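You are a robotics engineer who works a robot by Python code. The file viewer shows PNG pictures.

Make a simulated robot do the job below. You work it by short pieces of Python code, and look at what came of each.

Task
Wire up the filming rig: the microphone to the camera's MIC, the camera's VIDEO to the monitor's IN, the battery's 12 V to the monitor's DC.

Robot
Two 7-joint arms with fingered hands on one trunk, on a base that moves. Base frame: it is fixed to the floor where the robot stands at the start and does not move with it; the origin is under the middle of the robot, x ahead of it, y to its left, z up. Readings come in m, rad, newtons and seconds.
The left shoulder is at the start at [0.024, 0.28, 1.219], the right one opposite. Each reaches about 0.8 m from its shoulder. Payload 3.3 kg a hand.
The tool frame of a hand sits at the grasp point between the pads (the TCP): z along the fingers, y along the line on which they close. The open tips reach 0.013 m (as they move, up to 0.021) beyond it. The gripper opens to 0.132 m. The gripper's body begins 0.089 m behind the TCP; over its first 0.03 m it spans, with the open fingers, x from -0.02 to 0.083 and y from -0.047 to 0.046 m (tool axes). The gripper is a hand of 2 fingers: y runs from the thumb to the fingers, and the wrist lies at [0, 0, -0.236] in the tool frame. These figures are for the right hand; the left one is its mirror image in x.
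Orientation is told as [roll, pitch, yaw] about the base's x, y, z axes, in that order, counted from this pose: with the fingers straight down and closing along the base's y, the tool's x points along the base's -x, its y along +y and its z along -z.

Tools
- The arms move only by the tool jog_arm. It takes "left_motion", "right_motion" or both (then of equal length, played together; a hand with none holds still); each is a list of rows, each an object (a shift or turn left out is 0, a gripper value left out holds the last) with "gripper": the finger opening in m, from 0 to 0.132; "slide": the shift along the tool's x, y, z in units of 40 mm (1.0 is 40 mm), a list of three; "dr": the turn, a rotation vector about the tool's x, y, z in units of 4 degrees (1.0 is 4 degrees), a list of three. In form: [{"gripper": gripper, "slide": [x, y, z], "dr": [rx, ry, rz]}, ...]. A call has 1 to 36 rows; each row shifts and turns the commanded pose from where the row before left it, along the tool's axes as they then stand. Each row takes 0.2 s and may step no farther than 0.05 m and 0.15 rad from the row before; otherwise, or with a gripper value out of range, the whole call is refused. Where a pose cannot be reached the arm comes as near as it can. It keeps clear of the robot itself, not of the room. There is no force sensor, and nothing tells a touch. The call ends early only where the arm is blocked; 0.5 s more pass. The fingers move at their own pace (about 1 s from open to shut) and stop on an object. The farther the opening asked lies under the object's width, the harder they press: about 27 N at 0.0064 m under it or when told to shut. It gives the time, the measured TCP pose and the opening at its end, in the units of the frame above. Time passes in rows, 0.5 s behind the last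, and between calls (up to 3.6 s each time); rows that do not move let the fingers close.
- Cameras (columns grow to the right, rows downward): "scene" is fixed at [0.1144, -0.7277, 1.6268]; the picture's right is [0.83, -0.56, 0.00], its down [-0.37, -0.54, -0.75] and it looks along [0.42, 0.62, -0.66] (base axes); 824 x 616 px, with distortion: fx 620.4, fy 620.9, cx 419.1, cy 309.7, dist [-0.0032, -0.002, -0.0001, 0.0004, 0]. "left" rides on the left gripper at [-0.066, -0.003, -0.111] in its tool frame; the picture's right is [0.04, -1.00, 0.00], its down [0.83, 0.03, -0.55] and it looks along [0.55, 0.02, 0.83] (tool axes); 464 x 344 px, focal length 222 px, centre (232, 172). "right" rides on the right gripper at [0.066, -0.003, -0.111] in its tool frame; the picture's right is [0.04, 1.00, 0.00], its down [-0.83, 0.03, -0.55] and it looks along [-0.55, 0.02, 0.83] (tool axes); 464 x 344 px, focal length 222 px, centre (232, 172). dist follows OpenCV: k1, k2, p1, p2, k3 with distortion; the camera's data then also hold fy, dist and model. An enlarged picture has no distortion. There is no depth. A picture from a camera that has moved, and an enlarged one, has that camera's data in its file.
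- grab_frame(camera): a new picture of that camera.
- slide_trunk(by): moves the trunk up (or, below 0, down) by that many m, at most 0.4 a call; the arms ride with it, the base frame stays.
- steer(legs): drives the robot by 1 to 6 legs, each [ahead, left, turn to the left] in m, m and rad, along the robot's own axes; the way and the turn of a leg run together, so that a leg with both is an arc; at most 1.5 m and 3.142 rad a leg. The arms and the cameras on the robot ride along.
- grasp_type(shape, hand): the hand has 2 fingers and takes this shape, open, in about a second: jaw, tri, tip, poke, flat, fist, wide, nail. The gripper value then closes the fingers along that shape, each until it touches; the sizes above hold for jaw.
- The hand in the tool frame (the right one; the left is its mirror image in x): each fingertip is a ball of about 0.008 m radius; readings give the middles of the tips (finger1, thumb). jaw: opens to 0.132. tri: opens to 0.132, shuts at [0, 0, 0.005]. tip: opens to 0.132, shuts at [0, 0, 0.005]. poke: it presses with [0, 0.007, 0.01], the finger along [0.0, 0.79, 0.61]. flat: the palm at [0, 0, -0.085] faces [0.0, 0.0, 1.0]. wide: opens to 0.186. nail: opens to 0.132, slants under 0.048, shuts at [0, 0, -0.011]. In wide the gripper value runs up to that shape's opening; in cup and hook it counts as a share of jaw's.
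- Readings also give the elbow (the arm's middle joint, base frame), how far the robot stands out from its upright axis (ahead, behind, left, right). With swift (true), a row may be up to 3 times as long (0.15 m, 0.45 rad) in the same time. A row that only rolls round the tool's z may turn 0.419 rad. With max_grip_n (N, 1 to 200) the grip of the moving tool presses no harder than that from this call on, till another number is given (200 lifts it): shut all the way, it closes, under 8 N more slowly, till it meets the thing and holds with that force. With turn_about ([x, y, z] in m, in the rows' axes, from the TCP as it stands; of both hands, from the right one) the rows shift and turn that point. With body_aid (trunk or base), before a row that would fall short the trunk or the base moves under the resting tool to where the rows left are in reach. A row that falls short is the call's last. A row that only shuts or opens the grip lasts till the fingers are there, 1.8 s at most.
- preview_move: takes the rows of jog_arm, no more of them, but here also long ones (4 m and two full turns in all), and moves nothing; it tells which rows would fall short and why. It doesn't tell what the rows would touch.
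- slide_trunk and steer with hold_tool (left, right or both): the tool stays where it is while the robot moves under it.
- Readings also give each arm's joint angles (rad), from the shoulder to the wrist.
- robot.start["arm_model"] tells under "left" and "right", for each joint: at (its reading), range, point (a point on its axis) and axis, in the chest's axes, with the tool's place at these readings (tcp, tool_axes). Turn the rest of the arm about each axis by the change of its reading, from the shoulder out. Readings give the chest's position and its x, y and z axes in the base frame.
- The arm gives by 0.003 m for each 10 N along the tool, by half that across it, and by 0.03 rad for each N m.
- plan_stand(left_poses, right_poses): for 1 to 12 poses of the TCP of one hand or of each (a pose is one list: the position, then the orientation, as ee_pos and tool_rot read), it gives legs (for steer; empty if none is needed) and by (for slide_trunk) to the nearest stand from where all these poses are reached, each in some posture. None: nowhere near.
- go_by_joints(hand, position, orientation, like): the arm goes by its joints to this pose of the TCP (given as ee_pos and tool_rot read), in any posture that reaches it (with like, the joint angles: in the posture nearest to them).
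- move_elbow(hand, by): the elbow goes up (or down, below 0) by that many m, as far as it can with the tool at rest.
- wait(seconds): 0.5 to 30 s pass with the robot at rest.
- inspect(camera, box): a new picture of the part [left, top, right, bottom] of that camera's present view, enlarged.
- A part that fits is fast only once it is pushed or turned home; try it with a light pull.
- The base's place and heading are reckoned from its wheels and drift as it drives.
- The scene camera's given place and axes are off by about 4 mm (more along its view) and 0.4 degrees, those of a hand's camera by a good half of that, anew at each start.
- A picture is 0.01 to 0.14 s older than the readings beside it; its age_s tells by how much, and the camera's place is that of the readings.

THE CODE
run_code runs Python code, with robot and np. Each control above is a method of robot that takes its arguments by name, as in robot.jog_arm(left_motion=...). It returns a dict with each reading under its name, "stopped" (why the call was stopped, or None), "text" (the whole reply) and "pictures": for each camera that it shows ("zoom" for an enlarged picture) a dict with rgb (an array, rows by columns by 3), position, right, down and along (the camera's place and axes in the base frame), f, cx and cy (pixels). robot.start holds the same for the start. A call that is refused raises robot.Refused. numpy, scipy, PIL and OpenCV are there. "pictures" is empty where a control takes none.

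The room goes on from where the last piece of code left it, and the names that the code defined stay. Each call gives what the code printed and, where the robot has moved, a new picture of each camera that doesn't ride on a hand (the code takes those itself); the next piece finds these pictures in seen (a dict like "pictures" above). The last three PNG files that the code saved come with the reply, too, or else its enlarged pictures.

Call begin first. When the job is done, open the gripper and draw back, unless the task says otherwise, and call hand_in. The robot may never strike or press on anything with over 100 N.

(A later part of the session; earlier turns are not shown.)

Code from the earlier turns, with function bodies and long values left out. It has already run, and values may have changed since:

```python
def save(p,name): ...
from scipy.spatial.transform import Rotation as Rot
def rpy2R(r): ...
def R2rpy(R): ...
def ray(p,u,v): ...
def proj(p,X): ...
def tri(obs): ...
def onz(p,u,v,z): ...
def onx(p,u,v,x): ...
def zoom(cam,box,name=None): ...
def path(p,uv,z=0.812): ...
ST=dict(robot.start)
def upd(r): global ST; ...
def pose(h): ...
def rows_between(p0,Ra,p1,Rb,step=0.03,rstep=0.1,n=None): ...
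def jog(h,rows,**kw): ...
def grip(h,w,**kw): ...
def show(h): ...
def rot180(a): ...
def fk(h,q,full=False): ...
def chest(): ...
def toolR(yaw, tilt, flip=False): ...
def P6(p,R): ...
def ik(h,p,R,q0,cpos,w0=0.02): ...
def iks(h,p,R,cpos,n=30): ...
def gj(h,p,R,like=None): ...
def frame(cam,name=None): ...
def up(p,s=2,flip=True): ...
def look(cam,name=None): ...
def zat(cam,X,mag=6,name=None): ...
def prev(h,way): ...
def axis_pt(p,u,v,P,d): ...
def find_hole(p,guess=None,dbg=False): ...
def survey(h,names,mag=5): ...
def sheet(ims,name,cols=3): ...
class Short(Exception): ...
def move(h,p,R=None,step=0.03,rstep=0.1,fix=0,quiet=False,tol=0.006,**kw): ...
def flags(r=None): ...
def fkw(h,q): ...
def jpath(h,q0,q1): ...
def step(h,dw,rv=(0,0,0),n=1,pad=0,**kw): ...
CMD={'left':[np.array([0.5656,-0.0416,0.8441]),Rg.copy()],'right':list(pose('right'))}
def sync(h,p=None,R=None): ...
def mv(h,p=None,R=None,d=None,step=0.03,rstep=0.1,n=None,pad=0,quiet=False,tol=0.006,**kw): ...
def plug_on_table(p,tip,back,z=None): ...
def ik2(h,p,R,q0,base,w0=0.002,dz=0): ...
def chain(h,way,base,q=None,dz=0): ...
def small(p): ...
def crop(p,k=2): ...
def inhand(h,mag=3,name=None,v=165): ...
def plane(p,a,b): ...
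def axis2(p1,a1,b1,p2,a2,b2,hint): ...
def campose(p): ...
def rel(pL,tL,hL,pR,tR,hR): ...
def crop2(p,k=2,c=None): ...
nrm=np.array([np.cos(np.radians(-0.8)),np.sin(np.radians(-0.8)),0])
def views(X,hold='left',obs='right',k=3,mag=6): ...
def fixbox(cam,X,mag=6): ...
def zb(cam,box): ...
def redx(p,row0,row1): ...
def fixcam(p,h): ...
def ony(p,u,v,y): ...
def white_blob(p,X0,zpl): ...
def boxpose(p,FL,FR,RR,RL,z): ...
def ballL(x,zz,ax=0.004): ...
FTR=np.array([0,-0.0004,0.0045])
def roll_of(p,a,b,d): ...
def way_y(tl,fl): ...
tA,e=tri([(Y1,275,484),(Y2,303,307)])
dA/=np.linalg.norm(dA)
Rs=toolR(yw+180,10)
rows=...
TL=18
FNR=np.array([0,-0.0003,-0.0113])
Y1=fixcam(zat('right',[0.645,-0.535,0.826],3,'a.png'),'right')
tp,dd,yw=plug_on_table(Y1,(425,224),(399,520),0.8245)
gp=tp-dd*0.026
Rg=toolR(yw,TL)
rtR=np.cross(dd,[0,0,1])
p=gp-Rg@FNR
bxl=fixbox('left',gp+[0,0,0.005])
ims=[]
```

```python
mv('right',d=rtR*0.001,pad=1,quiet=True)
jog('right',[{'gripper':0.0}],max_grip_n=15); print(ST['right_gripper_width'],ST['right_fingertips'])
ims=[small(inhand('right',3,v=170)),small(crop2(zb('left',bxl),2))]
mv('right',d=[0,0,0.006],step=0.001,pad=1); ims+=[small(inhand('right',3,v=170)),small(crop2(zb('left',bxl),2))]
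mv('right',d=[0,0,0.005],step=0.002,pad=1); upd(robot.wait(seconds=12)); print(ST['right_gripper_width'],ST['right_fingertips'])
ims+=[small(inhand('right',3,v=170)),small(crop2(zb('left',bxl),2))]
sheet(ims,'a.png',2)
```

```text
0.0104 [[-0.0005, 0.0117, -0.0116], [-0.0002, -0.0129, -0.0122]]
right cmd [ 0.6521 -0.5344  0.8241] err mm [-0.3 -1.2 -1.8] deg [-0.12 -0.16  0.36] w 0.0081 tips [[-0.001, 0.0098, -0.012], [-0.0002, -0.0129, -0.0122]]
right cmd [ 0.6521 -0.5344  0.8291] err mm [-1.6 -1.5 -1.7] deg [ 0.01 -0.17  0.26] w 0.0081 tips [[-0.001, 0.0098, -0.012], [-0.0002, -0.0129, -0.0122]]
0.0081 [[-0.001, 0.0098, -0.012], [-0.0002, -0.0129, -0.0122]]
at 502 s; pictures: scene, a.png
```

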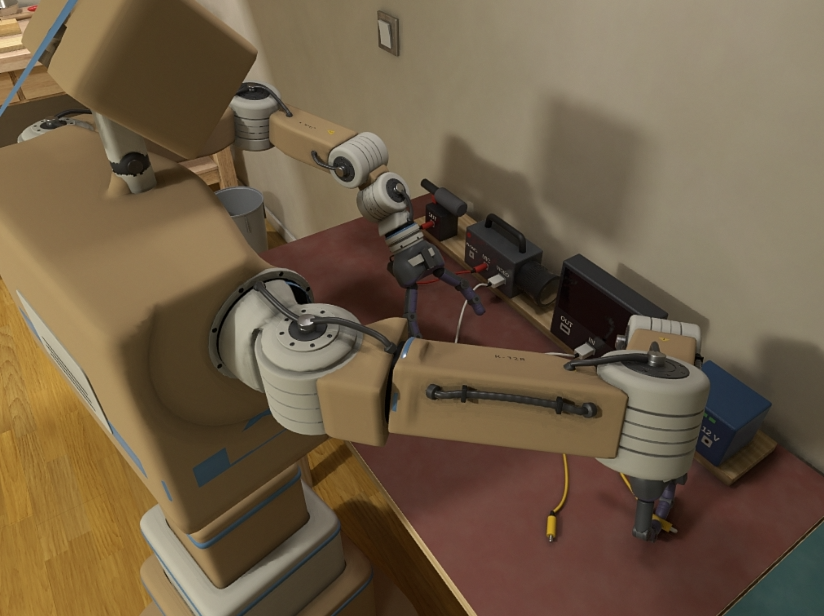

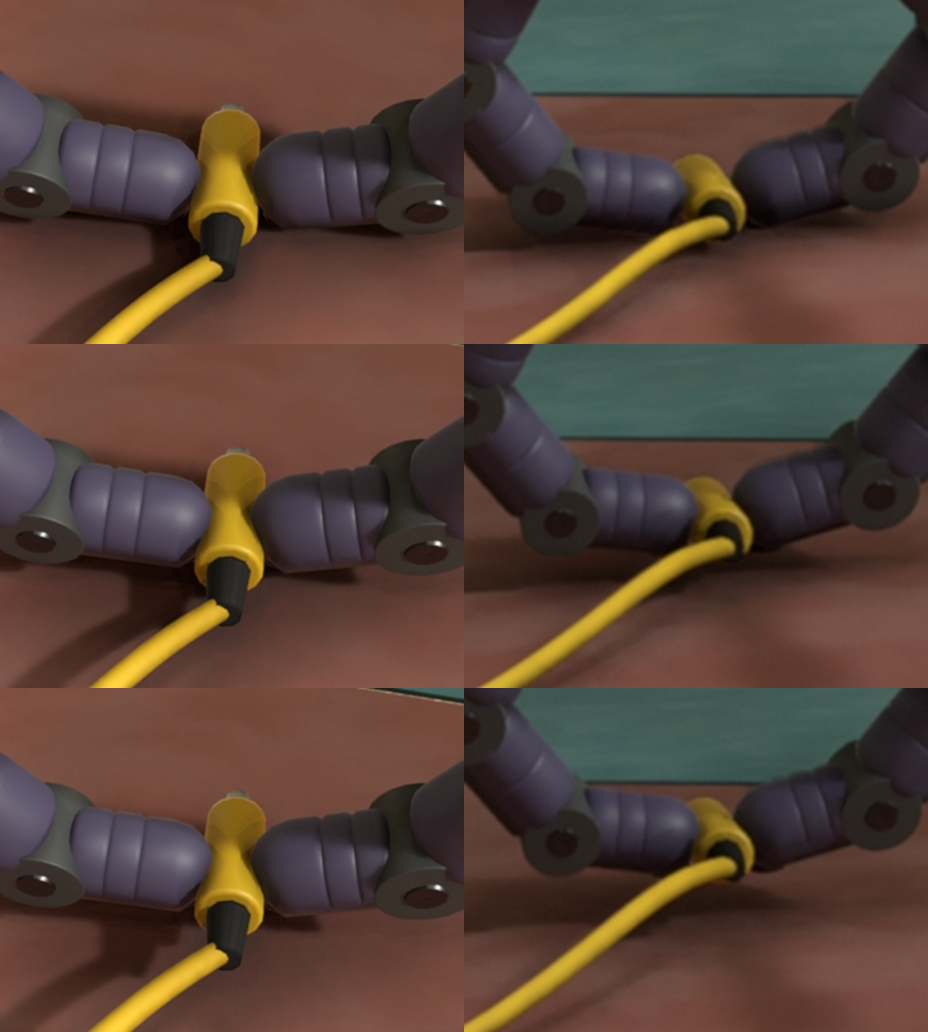

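```python
mv('right',d=[0,0,0.04],step=0.008,quiet=True)
mv('right',[0.63,-0.43,0.872],toolR(-30,TL),step=0.012,rstep=0.07,quiet=True)
mv('right',[0.66,-0.335,0.872],toolR(-0.8,TL),step=0.012,rstep=0.07,quiet=True)
Ro=toolR(-65,45,True)
mv('left',[0.64,-0.12,0.925],Ro,pad=1); show('left')
mv('right',[0.715,-0.322,0.868],step=0.012,pad=2); show('right')
F1=zat('right',[0.76,-0.32,0.875],3,'a.png'); F2=zat('left',[0.745,-0.32,0.876],5,'b.png')
```

```text
left cmd [ 0.64  -0.12   0.925] err mm [ 0.8  1.3 -1.2] deg [0.06 0.07 0.01] w 0.12 tips [[0.0004, 0.0681, 0.0056], [-0.0002, -0.0694, 0.0045]]
left [ 0.6408 -0.1187  0.9238] [  0.1  44.9 115. ] w 0.12 q [1.449, 0.03, -1.707, 1.279, -0.614, -0.012, -0.126]
right cmd [ 0.715 -0.322  0.868] err mm [-1.5  0.1 -2.2] deg [-0.11  0.18  0.08] w 0.0065 tips [[0.0003, 0.0107, -0.0109], [-0.0002, -0.0129, -0.0122]]
right [ 0.7135 -0.3219  0.8658] [ -0.1 -17.8  -0.7] w 0.0065 q [1.646, 0.737, -1.937, 1.616, -1.094, -0.253, 1.07]
at 511 s; pictures: scene, a.png, b.png
```

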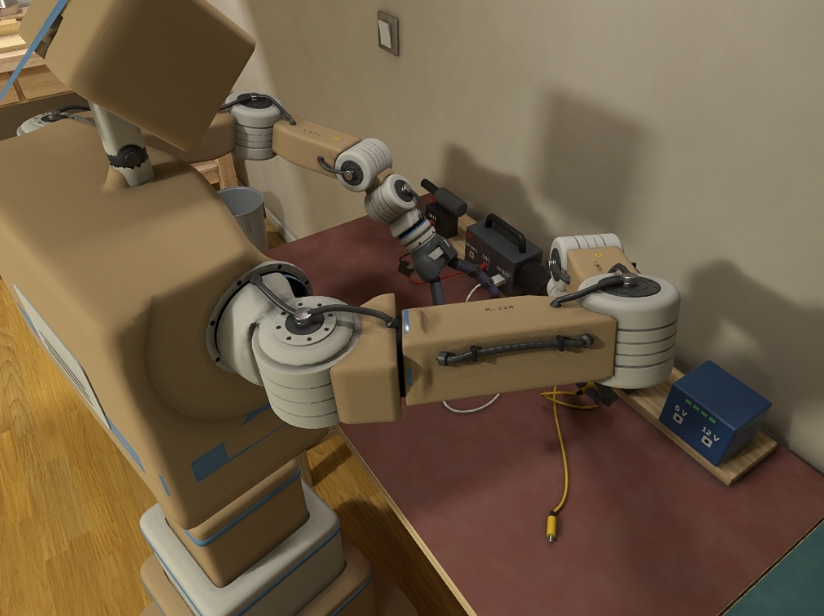

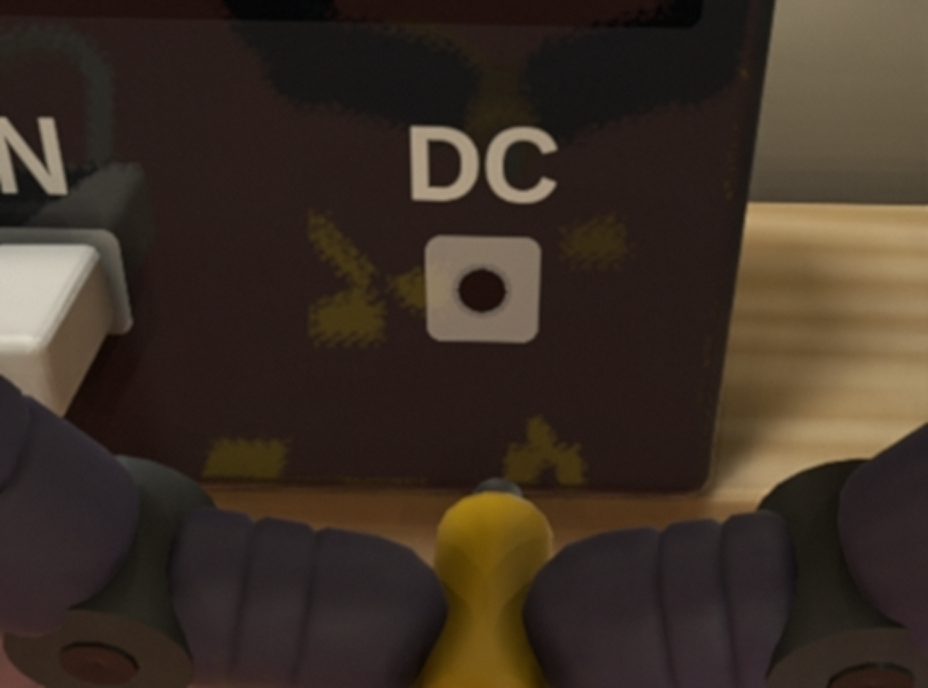

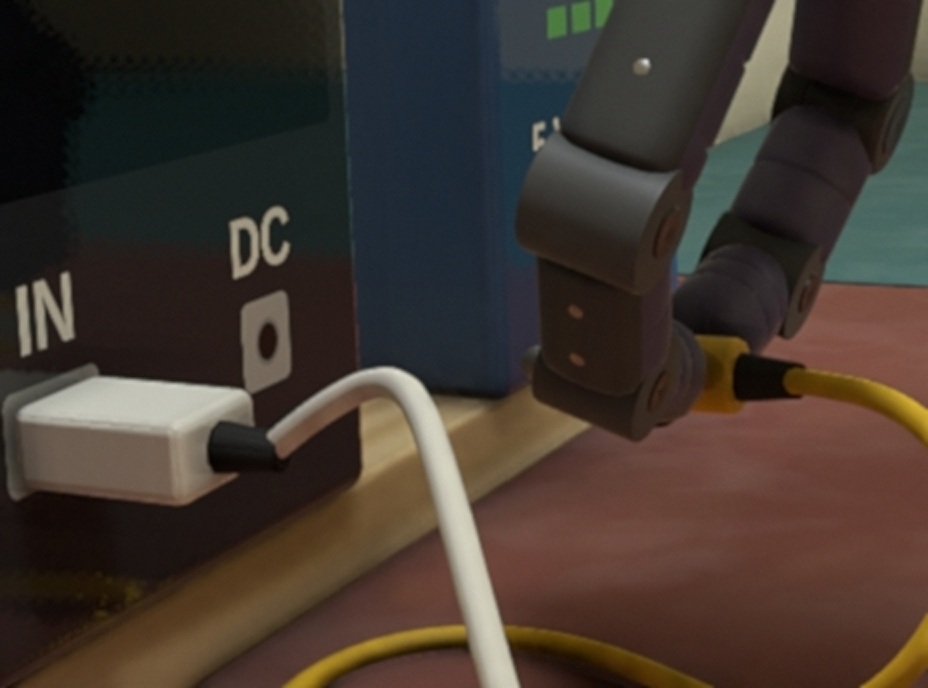

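```python
jog('left',[{'gripper':0.055}])
Ro=toolR(-72,47,True)
mv('left',[0.68,-0.14,0.915],Ro,step=0.015,pad=1); show('left')
mv('right',[0.69,-0.335,0.872],toolR(22,TL),step=0.01,rstep=0.06,pad=2)
E1=crop2(zat('left',[0.69,-0.335,0.878],6),1.5); save(E1,'a.png'); E2=inhand('right',4,'b.png',v=170)
```

```text
left cmd [ 0.68  -0.14   0.915] err mm [1.3 0.4 0.7] deg [-0.12  0.04  0.21] w 0.0554 tips [[0.0004, 0.0351, 0.006], [0.0, -0.0361, 0.0049]]
left [ 0.6813 -0.1396  0.9157] [  0.1  47.1 108.3] w 0.0554 q [1.438, -0.187, -1.772, 0.761, -0.576, 0.365, -0.333]
right cmd [ 0.69  -0.335  0.872] err mm [-2.6 -0.2 -1.1] deg [-0.18  0.31  0.21] w 0.0065 tips [[0.0003, 0.0107, -0.0109], [-0.0006, -0.0123, -0.012]]
at 517 s; pictures: scene, a.png, b.png
```

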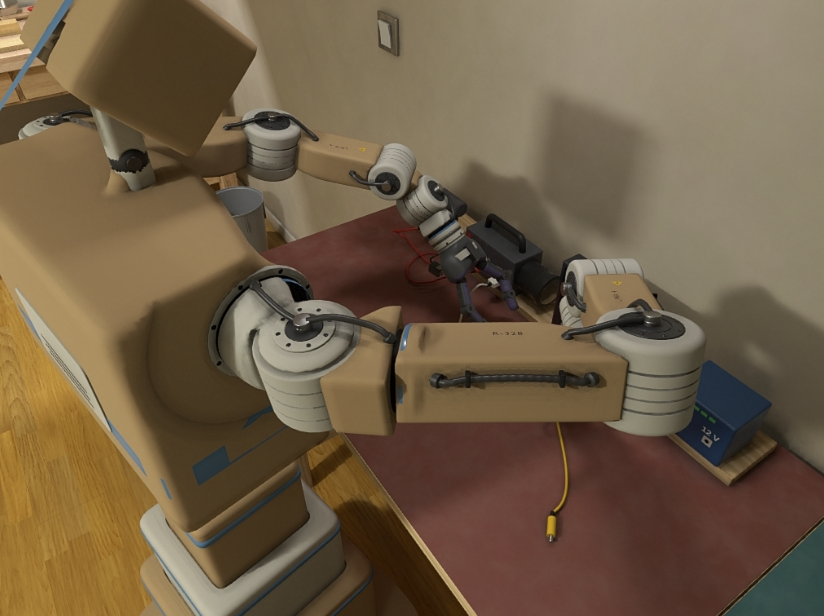

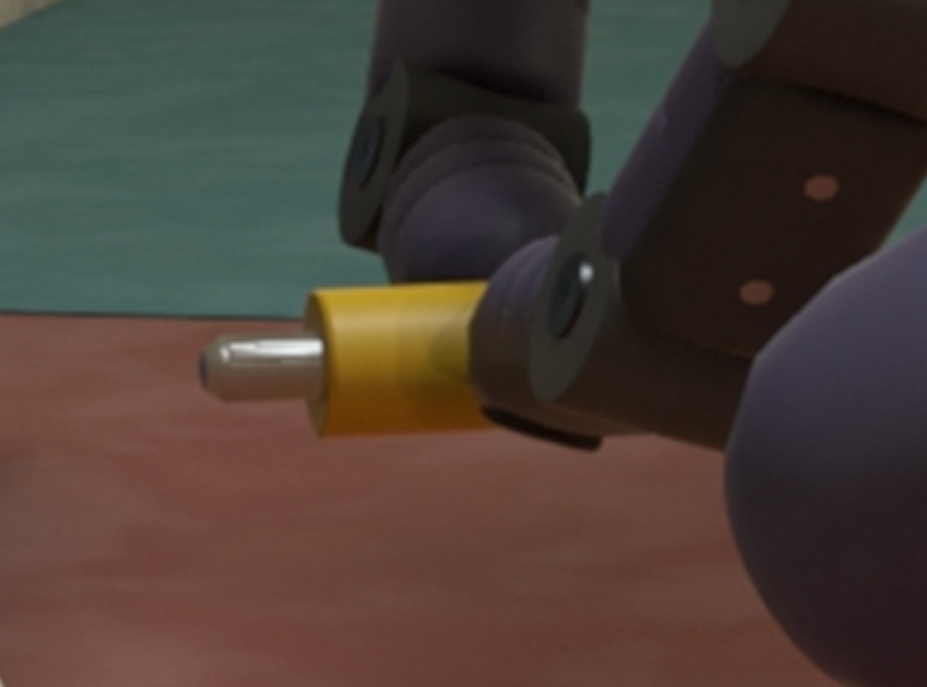

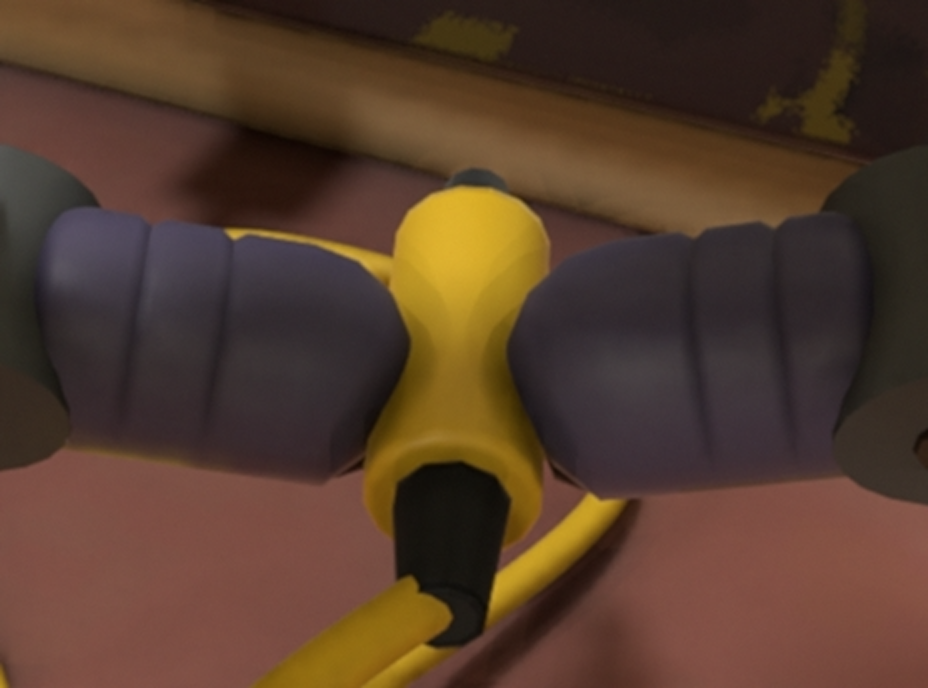

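```python
d1=axis2(E1,(318,289),(486,282),E2,(476,195),(447,615),[1,0,0]); d2=axis2(E1,(322,436),(495,429),E2,(472,255),(453,480),[1,0,0])
d=(d1+d2)/2; d/=np.linalg.norm(d); dt=pose('right')[1].T@d
def align(R,dt,target):
    d=R@dt; yaw=np.arctan2(target[1],target[0])-np.arctan2(d[1],d[0]); R=Rot.from_euler('z',yaw).as_matrix()@R; d=R@dt
    ax=np.cross(d,target); return Rot.from_rotvec(ax).as_matrix()@R
Ri=align(CMD['right'][1],dt,nrm); print(np.degrees(R2rpy(Ri)))
```

```text
axis yaw 22.0 pitch(up+) 0.2
axis yaw 21.4 pitch(up+) 0.3
[  0.0059 -17.3801  -0.2839]
at 517 s; pictures: none, as the robot has not moved
```

```python
Hh,e=tri([(F1,482,290),(F2,268,341)]); print(Hh,e)
Tt=tri([(E1,203,369),(E2,476,186)])[0]; toff=CMD['right'][1].T@(Tt-CMD['right'][0]); print('tip in tool',toff)
mv('right',[0.70,-0.322,0.870],Ri,step=0.01,rstep=0.06,quiet=True)
mv('right',Hh-nrm*0.013-Ri@toff,step=0.006,pad=2)
F1=zat('right',Hh-[0.008,0,0],6,'a.png'); F2=crop2(zat('left',Hh-[0.015,0,0],6),1.5); save(F2,'b.png')
```

```text
[ 0.7822 -0.3216  0.8727] [0.0012363529037135767, 0.0012363529037140184]
tip in tool [-0.0209 -0.0005  0.0025]
right cmd [ 0.7485 -0.3208  0.8688] err mm [ 0.4  1.  -0.5] deg [-0.06  0.08  0.49] w 0.0058 tips [[0.0003, 0.0107, -0.0109], [-0.0002, -0.0115, -0.0109]]
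at 522 s; pictures: scene, a.png, b.png
```

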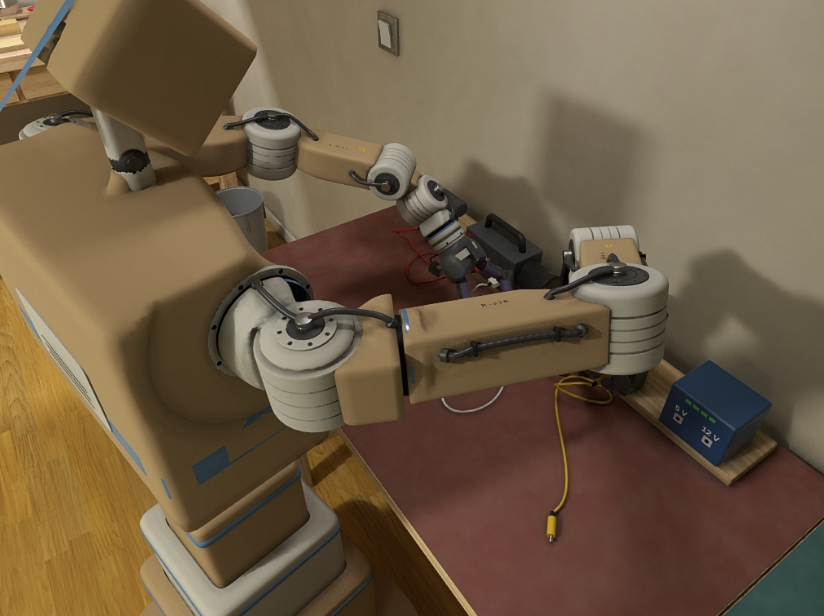

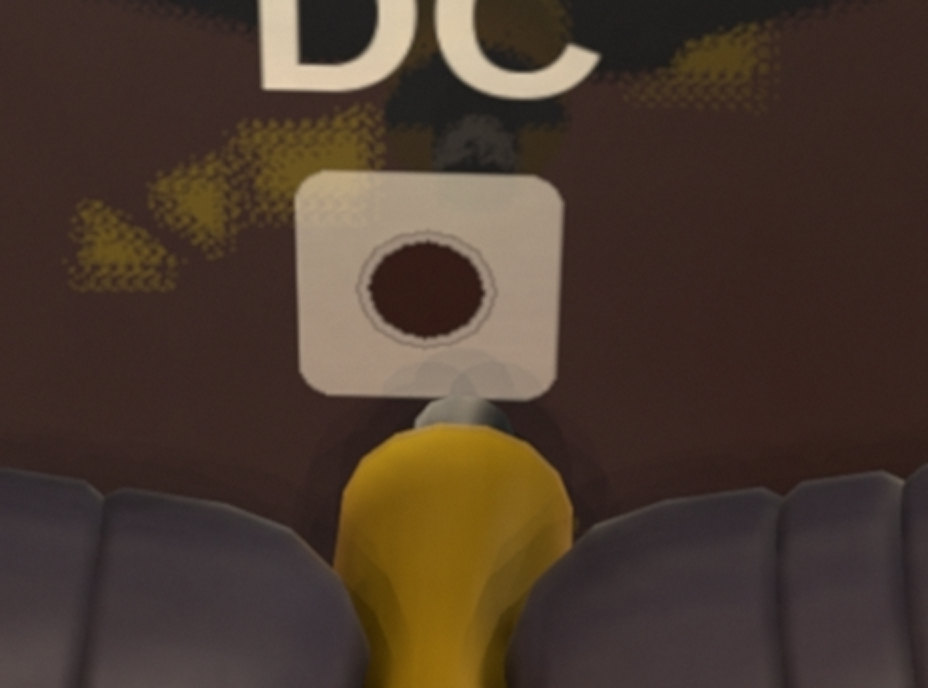

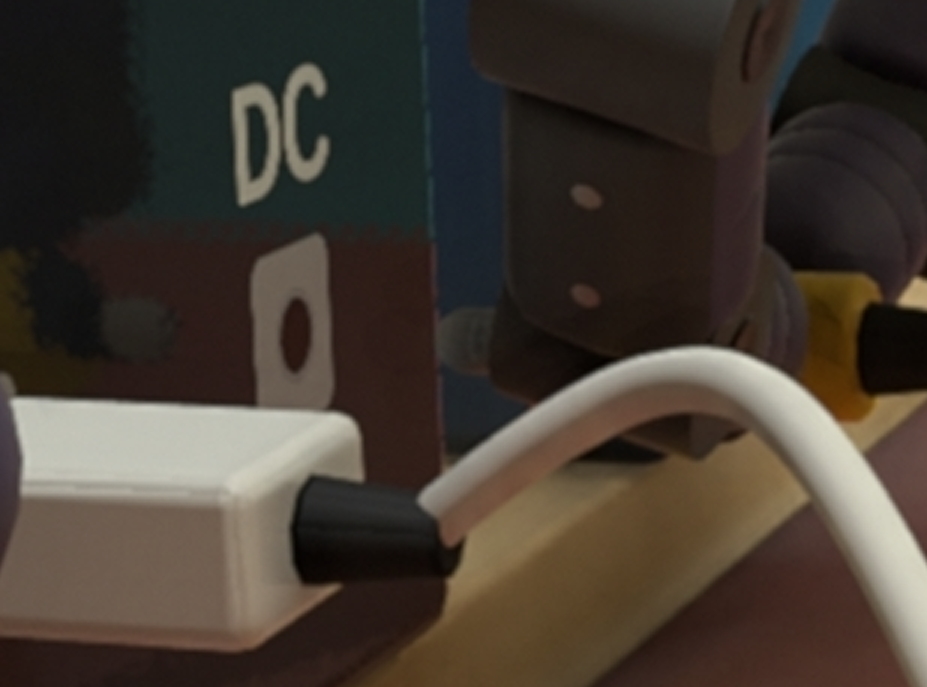

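```python
T,Hh=rel(F1,(463,421),(427,289),F2,(447,339),(296,335))
mv('right',d=(Hh-T)-nrm*0.0025,step=0.003,pad=2)
F1=zat('right',Hh-[0.004,0,0],6,'a.png'); F2=crop2(zat('left',Hh-[0.012,0,0],6),2); save(F2,'b.png')
```

```text
tip [ 0.7684 -0.3217  0.8725] hole [ 0.7809 -0.3192  0.8729] hole-tip mm [12.52  2.54  0.43] miss 1.56 1.67
right cmd [ 0.7586 -0.3183  0.8692] err mm [-0.2  0.3 -1.5] deg [-0.12  0.19  0.53] w 0.0058 tips [[0.0003, 0.0107, -0.0109], [-0.0002, -0.0115, -0.0109]]
at 523 s; pictures: scene, a.png, b.png
```

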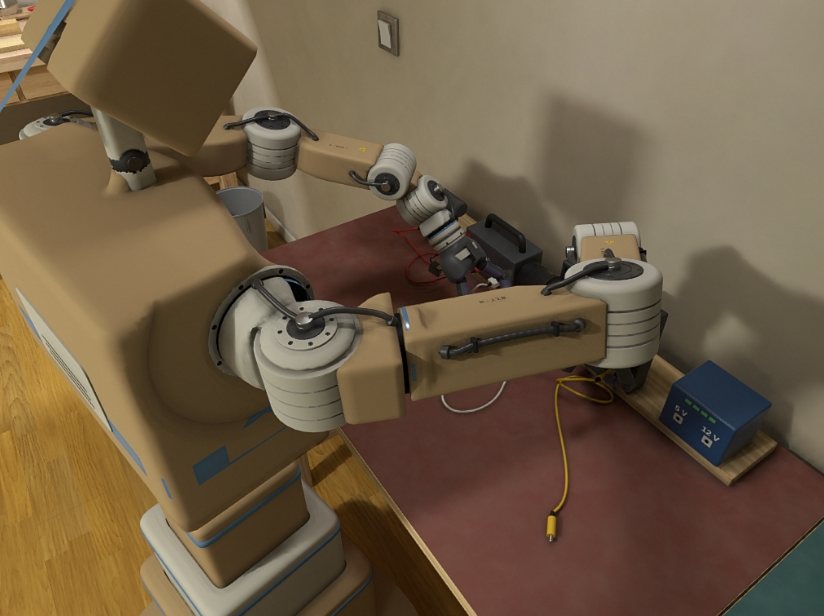

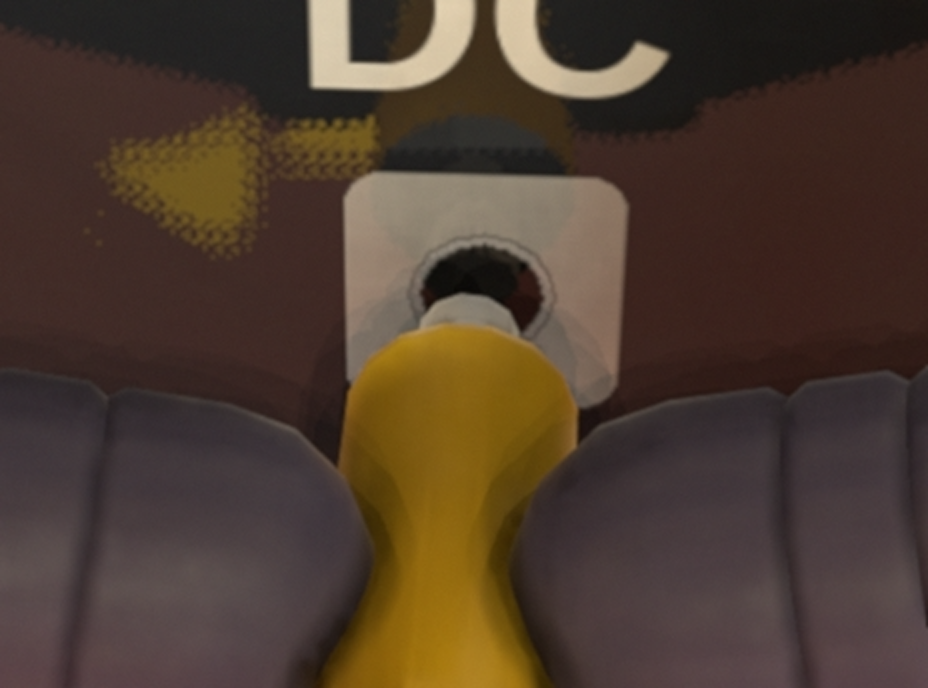

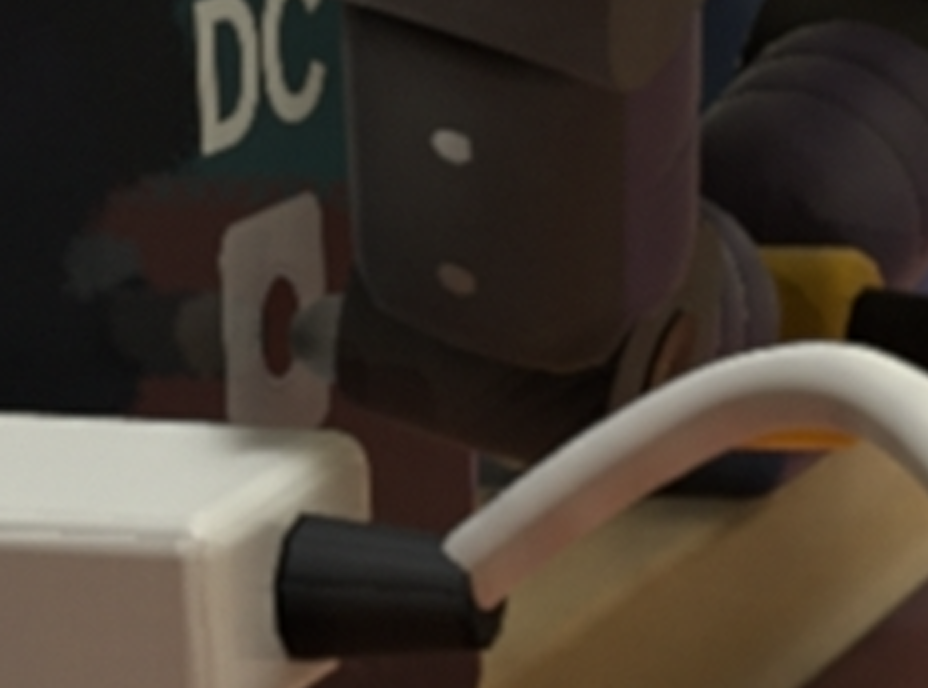

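```python
T,Hh=rel(F1,(469,319),(482,294),F2,(302,334),(280,327))
dv=Hh-T; lat=dv-nrm*(dv@nrm)
mv('right',d=lat,pad=1,quiet=True)
P_face=CMD['right'][0]+nrm*(dv@nrm)
bxl=fixbox('left',Hh-[0.015,0,0])
ims=[]
for s in [0.001,0.004]:
    mv('right',P_face+nrm*s,step=0.0012,pad=1,tol=0.008)
    ims+=[small(inhand('right',5,v=178)),small(crop2(zb('left',bxl),1.5))]
sheet(ims,'a.png',2)
zat('left',[0.76,-0.32,0.96],1.8,'b.png');
```

```text
tip [ 0.7797 -0.3193  0.873 ] hole [ 0.7815 -0.32    0.8733] hole-tip mm [ 1.82 -0.63  0.32] miss 0.52 0.36
right cmd [ 0.7614 -0.3189  0.8696] err mm [-1.3 -1.7 -1.6] deg [-0.17  0.13  0.46] w 0.0058 tips [[0.0003, 0.0107, -0.0109], [-0.0002, -0.0115, -0.0109]]
right cmd [ 0.7644 -0.3189  0.8696] err mm [-1.4  1.2 -1.4] deg [-0.17  0.13  0.46] w 0.0054 tips [[0.0003, 0.0107, -0.0109], [-0.0002, -0.0115, -0.0109]]
at 526 s; pictures: scene, a.png, b.png
```

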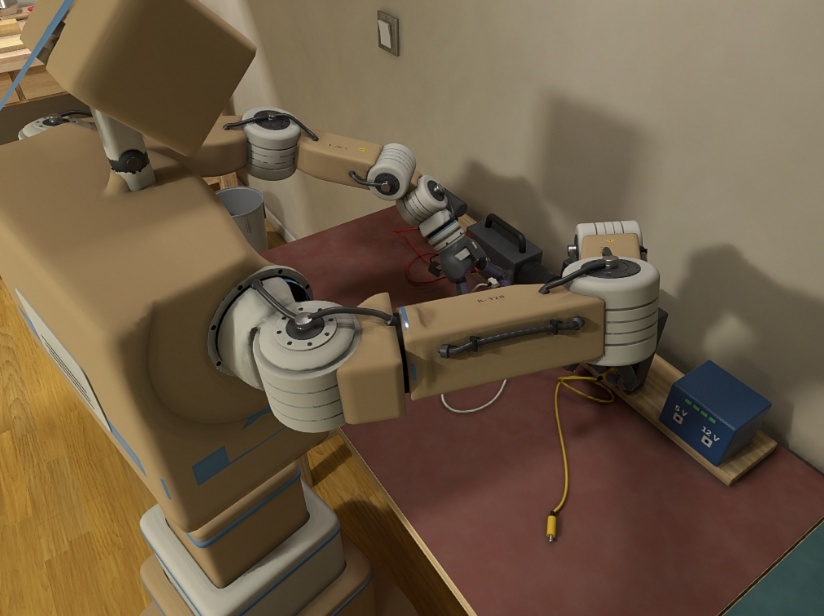

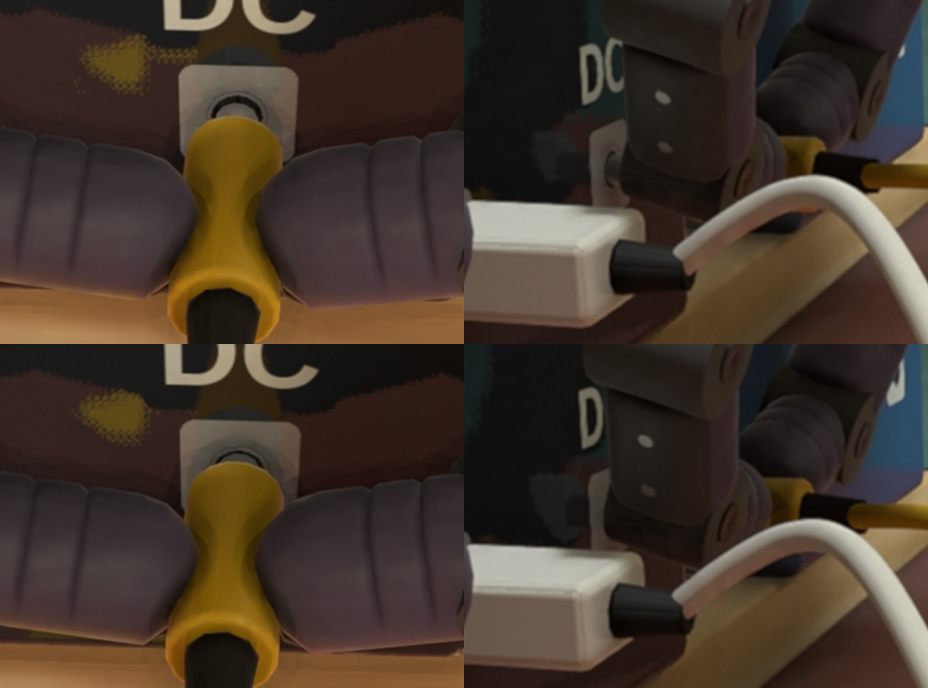

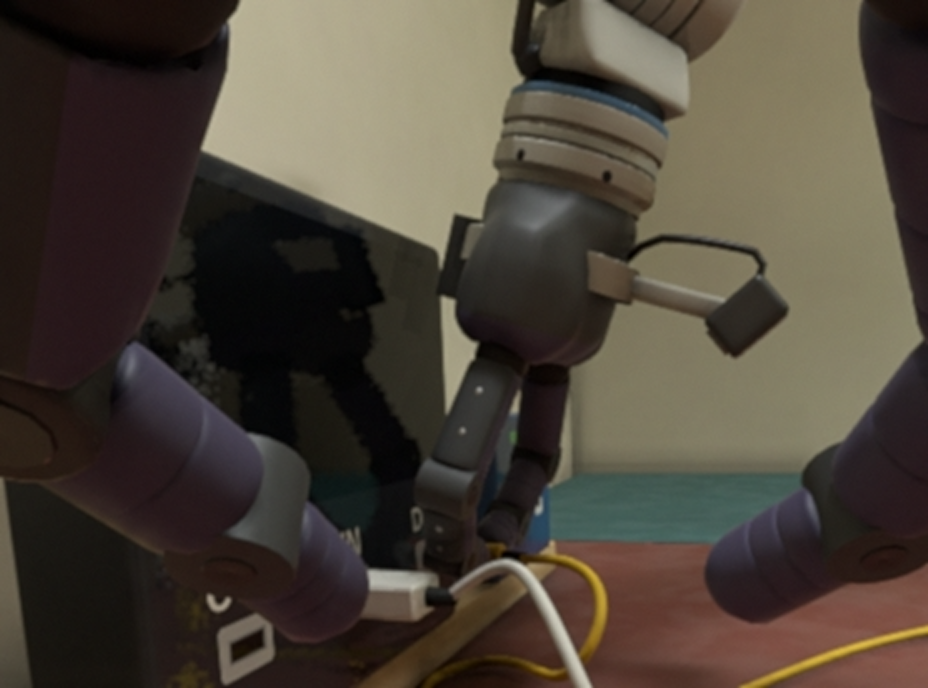

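```python
jog('right',[{'gripper':0.0},{}],max_grip_n=22)
ims=[]
for s in [0.008,0.0105,0.0125]:
    mv('right',P_face+nrm*s,step=0.001,pad=1,tol=0.009)
    ims+=[small(inhand('right',5,v=178)),small(crop2(zb('left',bxl),1.5))]
sheet(ims,'a.png',2)
```

```text
right cmd [ 0.7684 -0.319   0.8696] err mm [-4.1 -0.4 -1.3] deg [-0.28  0.13  0.43] w 0.0047 tips [[0.0003, 0.0107, -0.0109], [-0.0001, -0.0106, -0.0109]]
right cmd [ 0.7709 -0.319   0.8696] err mm [-4.7 -0.5 -1.3] deg [-0.17  0.42  0.52] w 0.0047 tips [[0.0003, 0.0107, -0.0109], [-0.0001, -0.0106, -0.0109]]
right cmd [ 0.7729 -0.3191  0.8696] err mm [-3.9 -0.  -1.8] deg [-0.17  0.42  0.52] w 0.0044 tips [[0.0003, 0.0107, -0.0109], [-0.0001, -0.0106, -0.0109]]
at 529 s; pictures: scene, a.png
```

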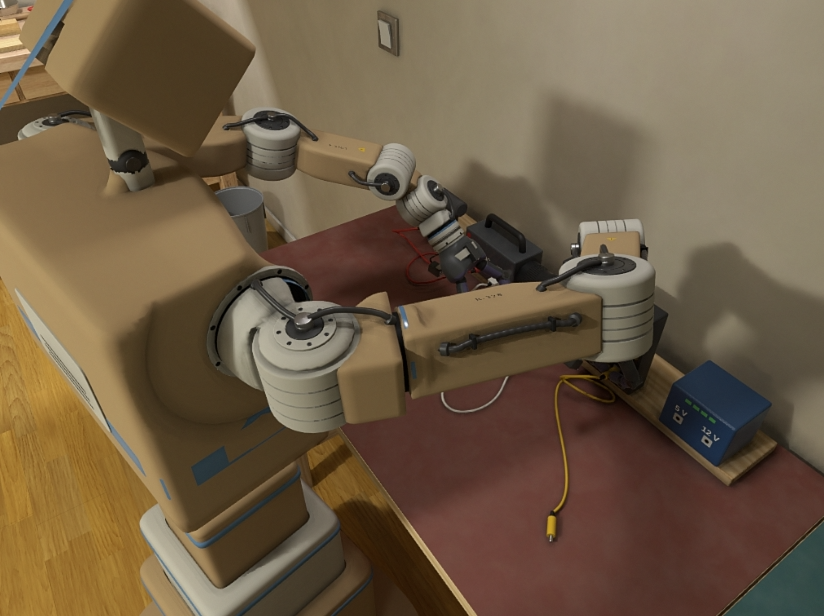

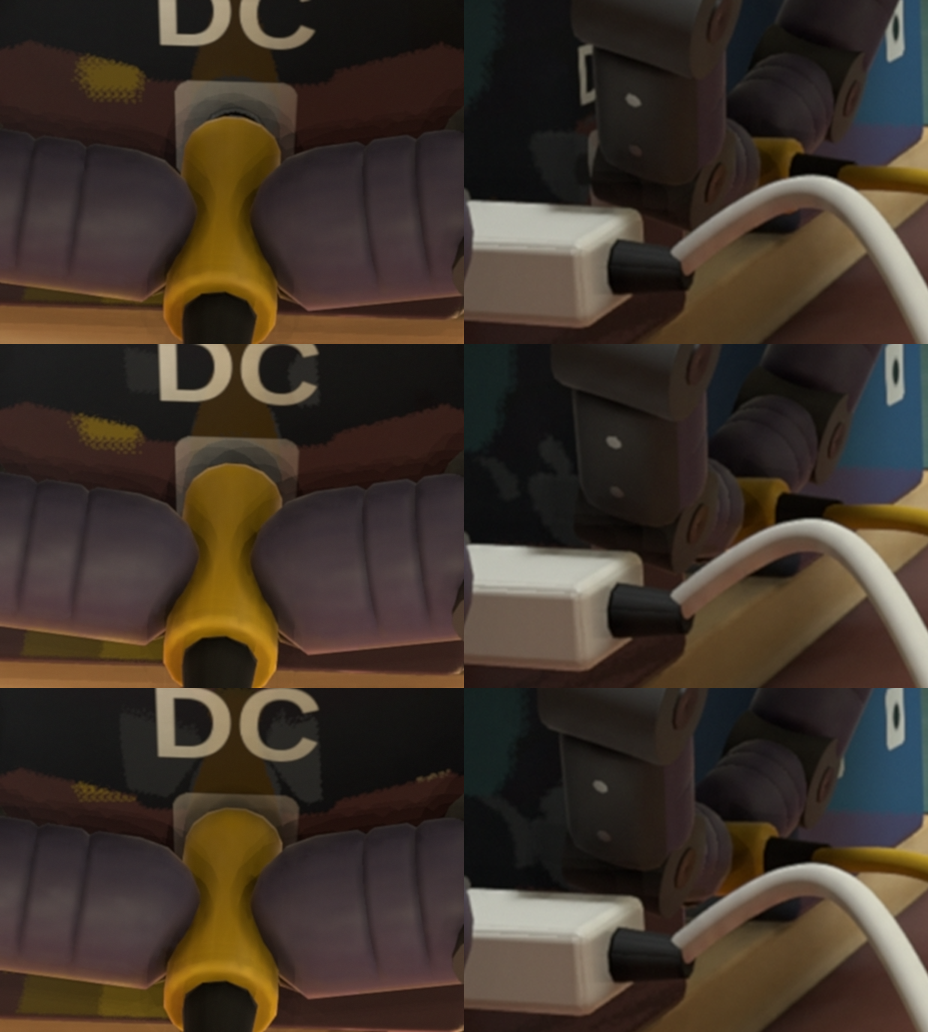

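```python
ims=[]
for s in [0.0142,0.0157,0.0085]:
    mv('right',P_face+nrm*s,step=0.0012,pad=1,tol=0.009)
    ims+=[small(inhand('right',5,v=178)),small(crop2(zb('left',bxl),1.5))]
sheet(ims,'a.png',2)
```

```text
right cmd [ 0.7746 -0.3191  0.8696] err mm [-3.4  0.5  0.4] deg [-0.17  0.42  0.52] w 0.0044 tips [[0.0003, 0.0107, -0.0109], [-0.0001, -0.0106, -0.0109]]
right cmd [ 0.7761 -0.3191  0.8696] err mm [-4.5  0.3  0.2] deg [-0.17  0.42  0.52] w 0.0045 tips [[0.0003, 0.0107, -0.0109], [-0.0001, -0.0106, -0.0109]]
right cmd [ 0.7689 -0.319   0.8696] err mm [2.2 0.3 0.6] deg [-0.11  0.08  0.48] w 0.0035 tips [[0.0003, 0.0107, -0.0109], [0.0001, -0.0116, -0.0115]]
at 533 s; pictures: scene, a.png
```

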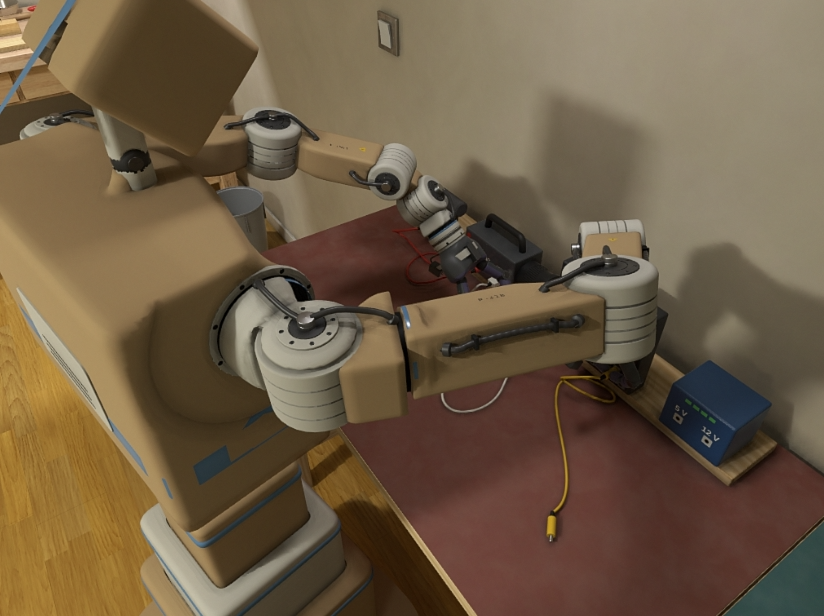

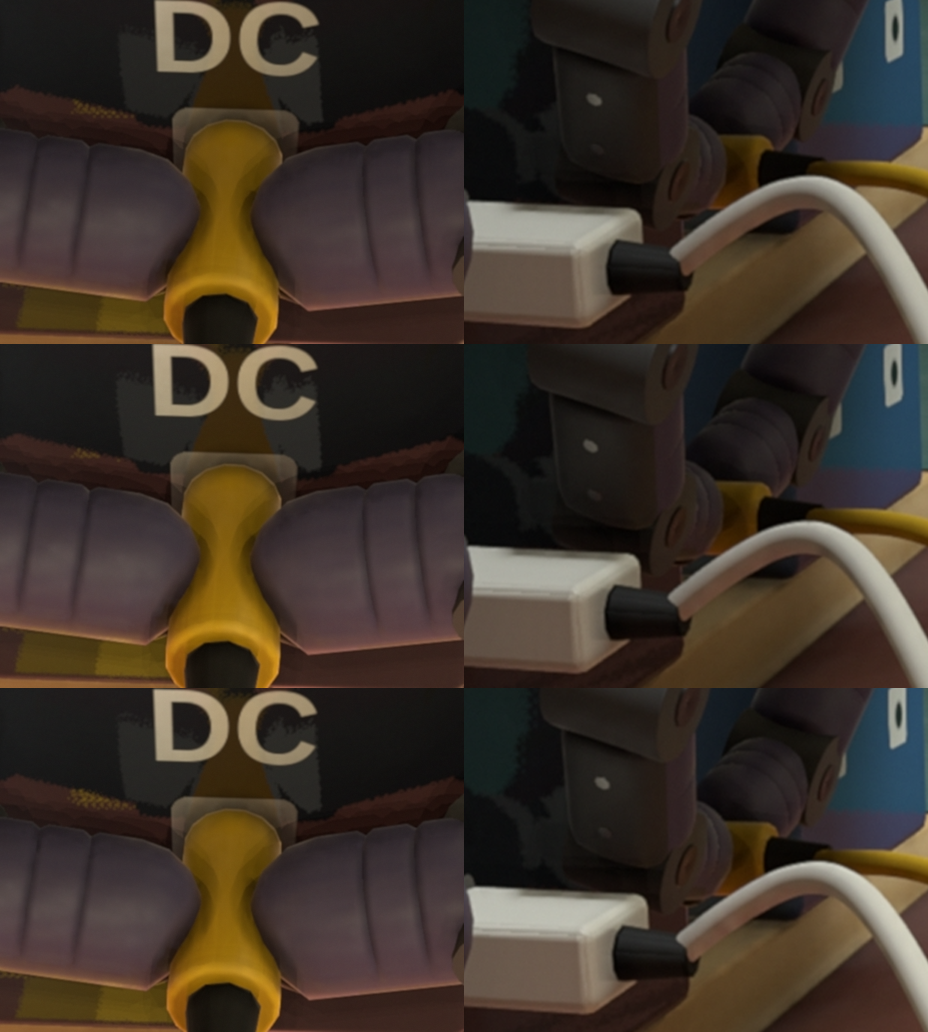

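```python
mv('right',P_face+nrm*0.013,step=0.0015,pad=1,quiet=True)
mv('right',P_face+nrm*0.011,step=0.0015,quiet=True)
jog('right',[{'gripper':0.02}]); jog('right',[{}]*2)
mv('right',d=[-0.012,0,0.027],step=0.007,quiet=True)
mv('right',d=[-0.04,0,0.035],step=0.02)
save(zb('left',bxl),'a.png')
mv('left',[0.60,-0.10,0.94],toolR(-80,42,True),quiet=True)
mv('right',[0.58,-0.42,0.93],toolR(30,10),quiet=True)
upd(robot.grasp_type(shape='jaw',hand='right')); jog('right',[{'gripper':0.021}],max_grip_n=15)
Rs=toolR(45,10); gp=tA-dA*0.025
mv('right',gp+[0,0,0.035]-Rs@FTR,Rs,pad=2); show('right')
Y1=fixcam(zat('right',gp,3.5,'b.png'),'right')
```

```text
right cmd [ 0.7194 -0.319   0.9316] err mm [-1.4 -1.2  0.7] deg [-0.06  0.02  0.38] w 0.0203 tips [[-0.0004, 0.019, -0.0095], [0.0004, -0.0185, -0.0114]]
right cmd [ 0.5247 -0.4502  0.8615] err mm [-2.5  0.1  0.7] deg [-0.3   0.14  0.13] w 0.0199 tips [[-0.0007, 0.0182, 0.0046], [0.0002, -0.0188, 0.0055]]
right [ 0.5222 -0.4501  0.8622] [-0.1 -9.7 45.1] w 0.0199 q [1.742, 1.52, -1.979, 2.208, -1.185, -0.164, 0.056]
at 547 s; pictures: scene, a.png, b.png
```

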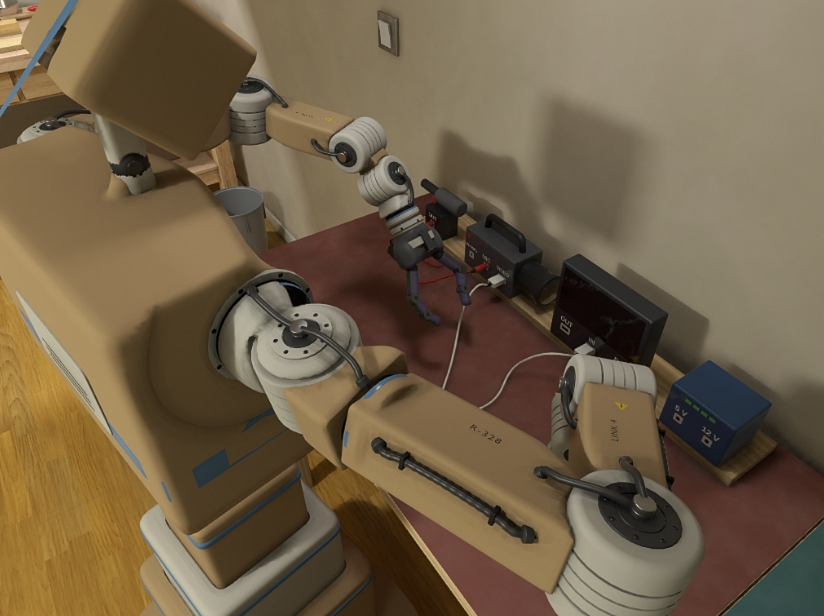

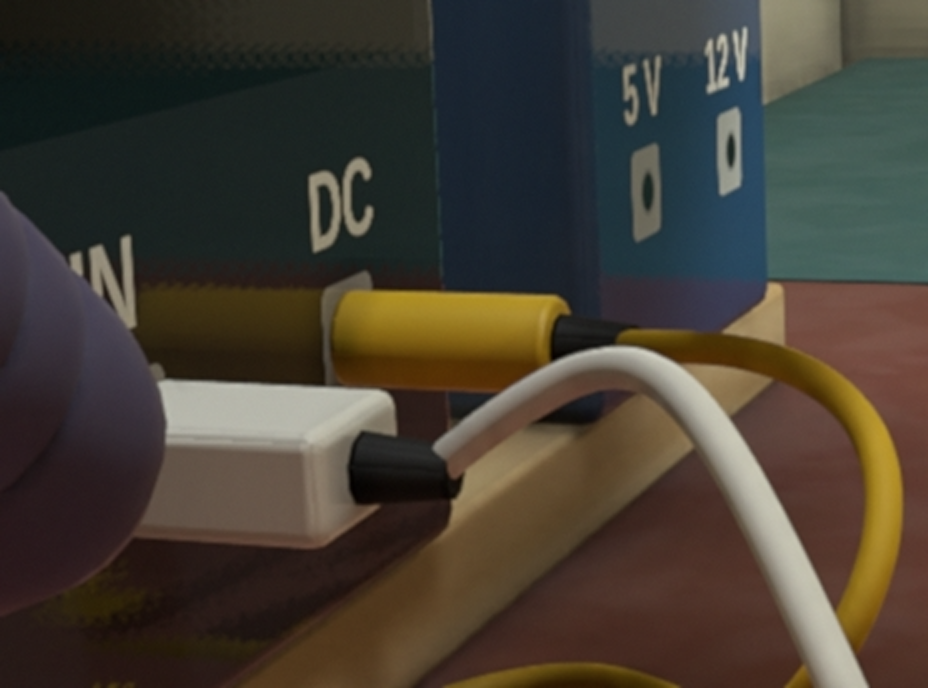

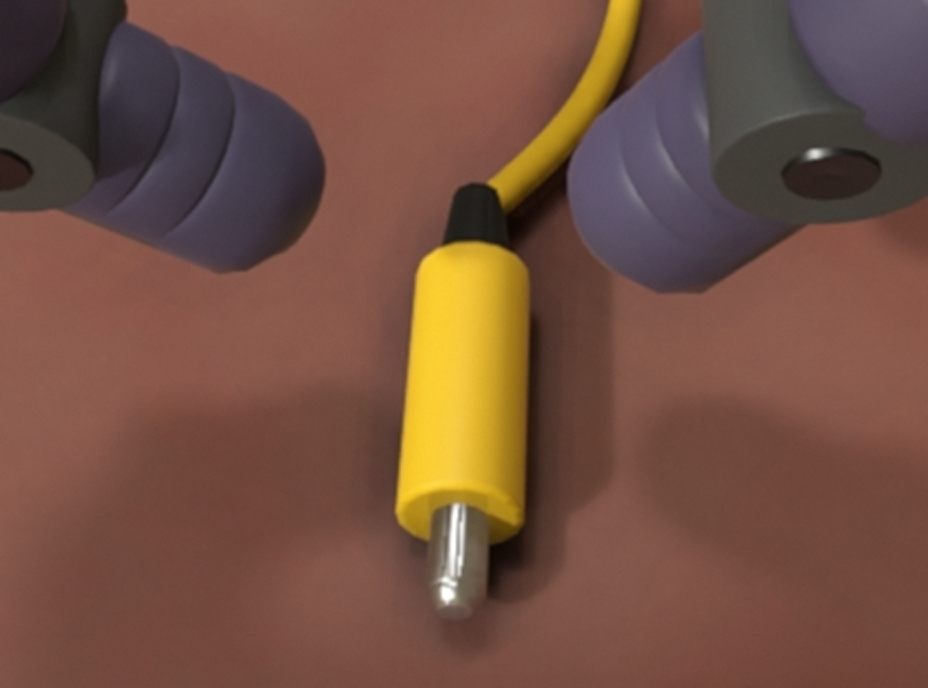

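```python
tp,dd,yw=plug_on_table(Y1,(453,610),(477,194),0.824)
gp=tp-dd*0.025; Rs=toolR(yw+180,10); rtR=np.cross(-dd,[0,0,1])
p=gp-Rs@FTR+rtR*0.0005; p[2]=0.839
mv('right',p,Rs,step=0.006,pad=1)
mv('right',d=[0,0,-0.005],step=0.0017,pad=1)
ims=[small(inhand('right',3,v=155))]
jog('right',[{'gripper':0.003}],max_grip_n=15); print(ST['right_gripper_width'])
p=CMD['right'][0].copy(); p[2]=0.837; m=np.array([0.57,-0.495,0.837]); e=np.array([0.63,-0.51,0.837])
rows=rows_between(CMD['right'][0],Rs,p,Rs,n=1)+rows_between(p,Rs,m,toolR(85,10),0.012,0.12)+rows_between(m,toolR(85,10),e,toolR(128,10),0.012,0.12)
jog('right',rows); CMD['right']=[e,toolR(128,10)]; show('right'); print(flags())
ims+=[small(inhand('right',3,v=155))]
jog('right',[{'gripper':0.026}]); jog('right',[{}]*2)
mv('right',d=[0,0,0.05],step=0.01,pad=3)
Y1=fixcam(look('right'),'right')
ims+=[small(Y1),small(zat('left',[0.65,-0.42,0.83],2.2))]
sheet(ims,'a.png',2)
```

```text
tip [ 0.5079 -0.4695  0.824 ] back [ 0.5416 -0.4366  0.824 ] len 47.1 yaw -135.8
right cmd [ 0.5253 -0.4526  0.839 ] err mm [-0.5 -1.3 -0.5] deg [-0.1   0.35  0.24] w 0.0199 tips [[-0.0007, 0.0182, 0.0046], [0.0002, -0.0188, 0.0055]]
right cmd [ 0.5253 -0.4526  0.834 ] err mm [-1.8 -1.4  0.8] deg [-0.26  0.35  0.22] w 0.0199 tips [[-0.0007, 0.0182, 0.0046], [0.0002, -0.0188, 0.0055]]
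0.008
right [ 0.6296 -0.5113  0.8392] [  0.1 -10.1 128.1] w 0.0059 q [1.665, 1.023, -2.147, 1.166, -1.159, 0.398, -1.866]
[]
right cmd [ 0.63  -0.51   0.887] err mm [-0.3 -0.8 -0.1] deg [-0.03 -0.1  -0.01] w 0.0256 tips [[0.0, 0.0204, 0.0065], [0.0001, -0.0219, 0.006]]
at 558 s; pictures: scene, a.png
```

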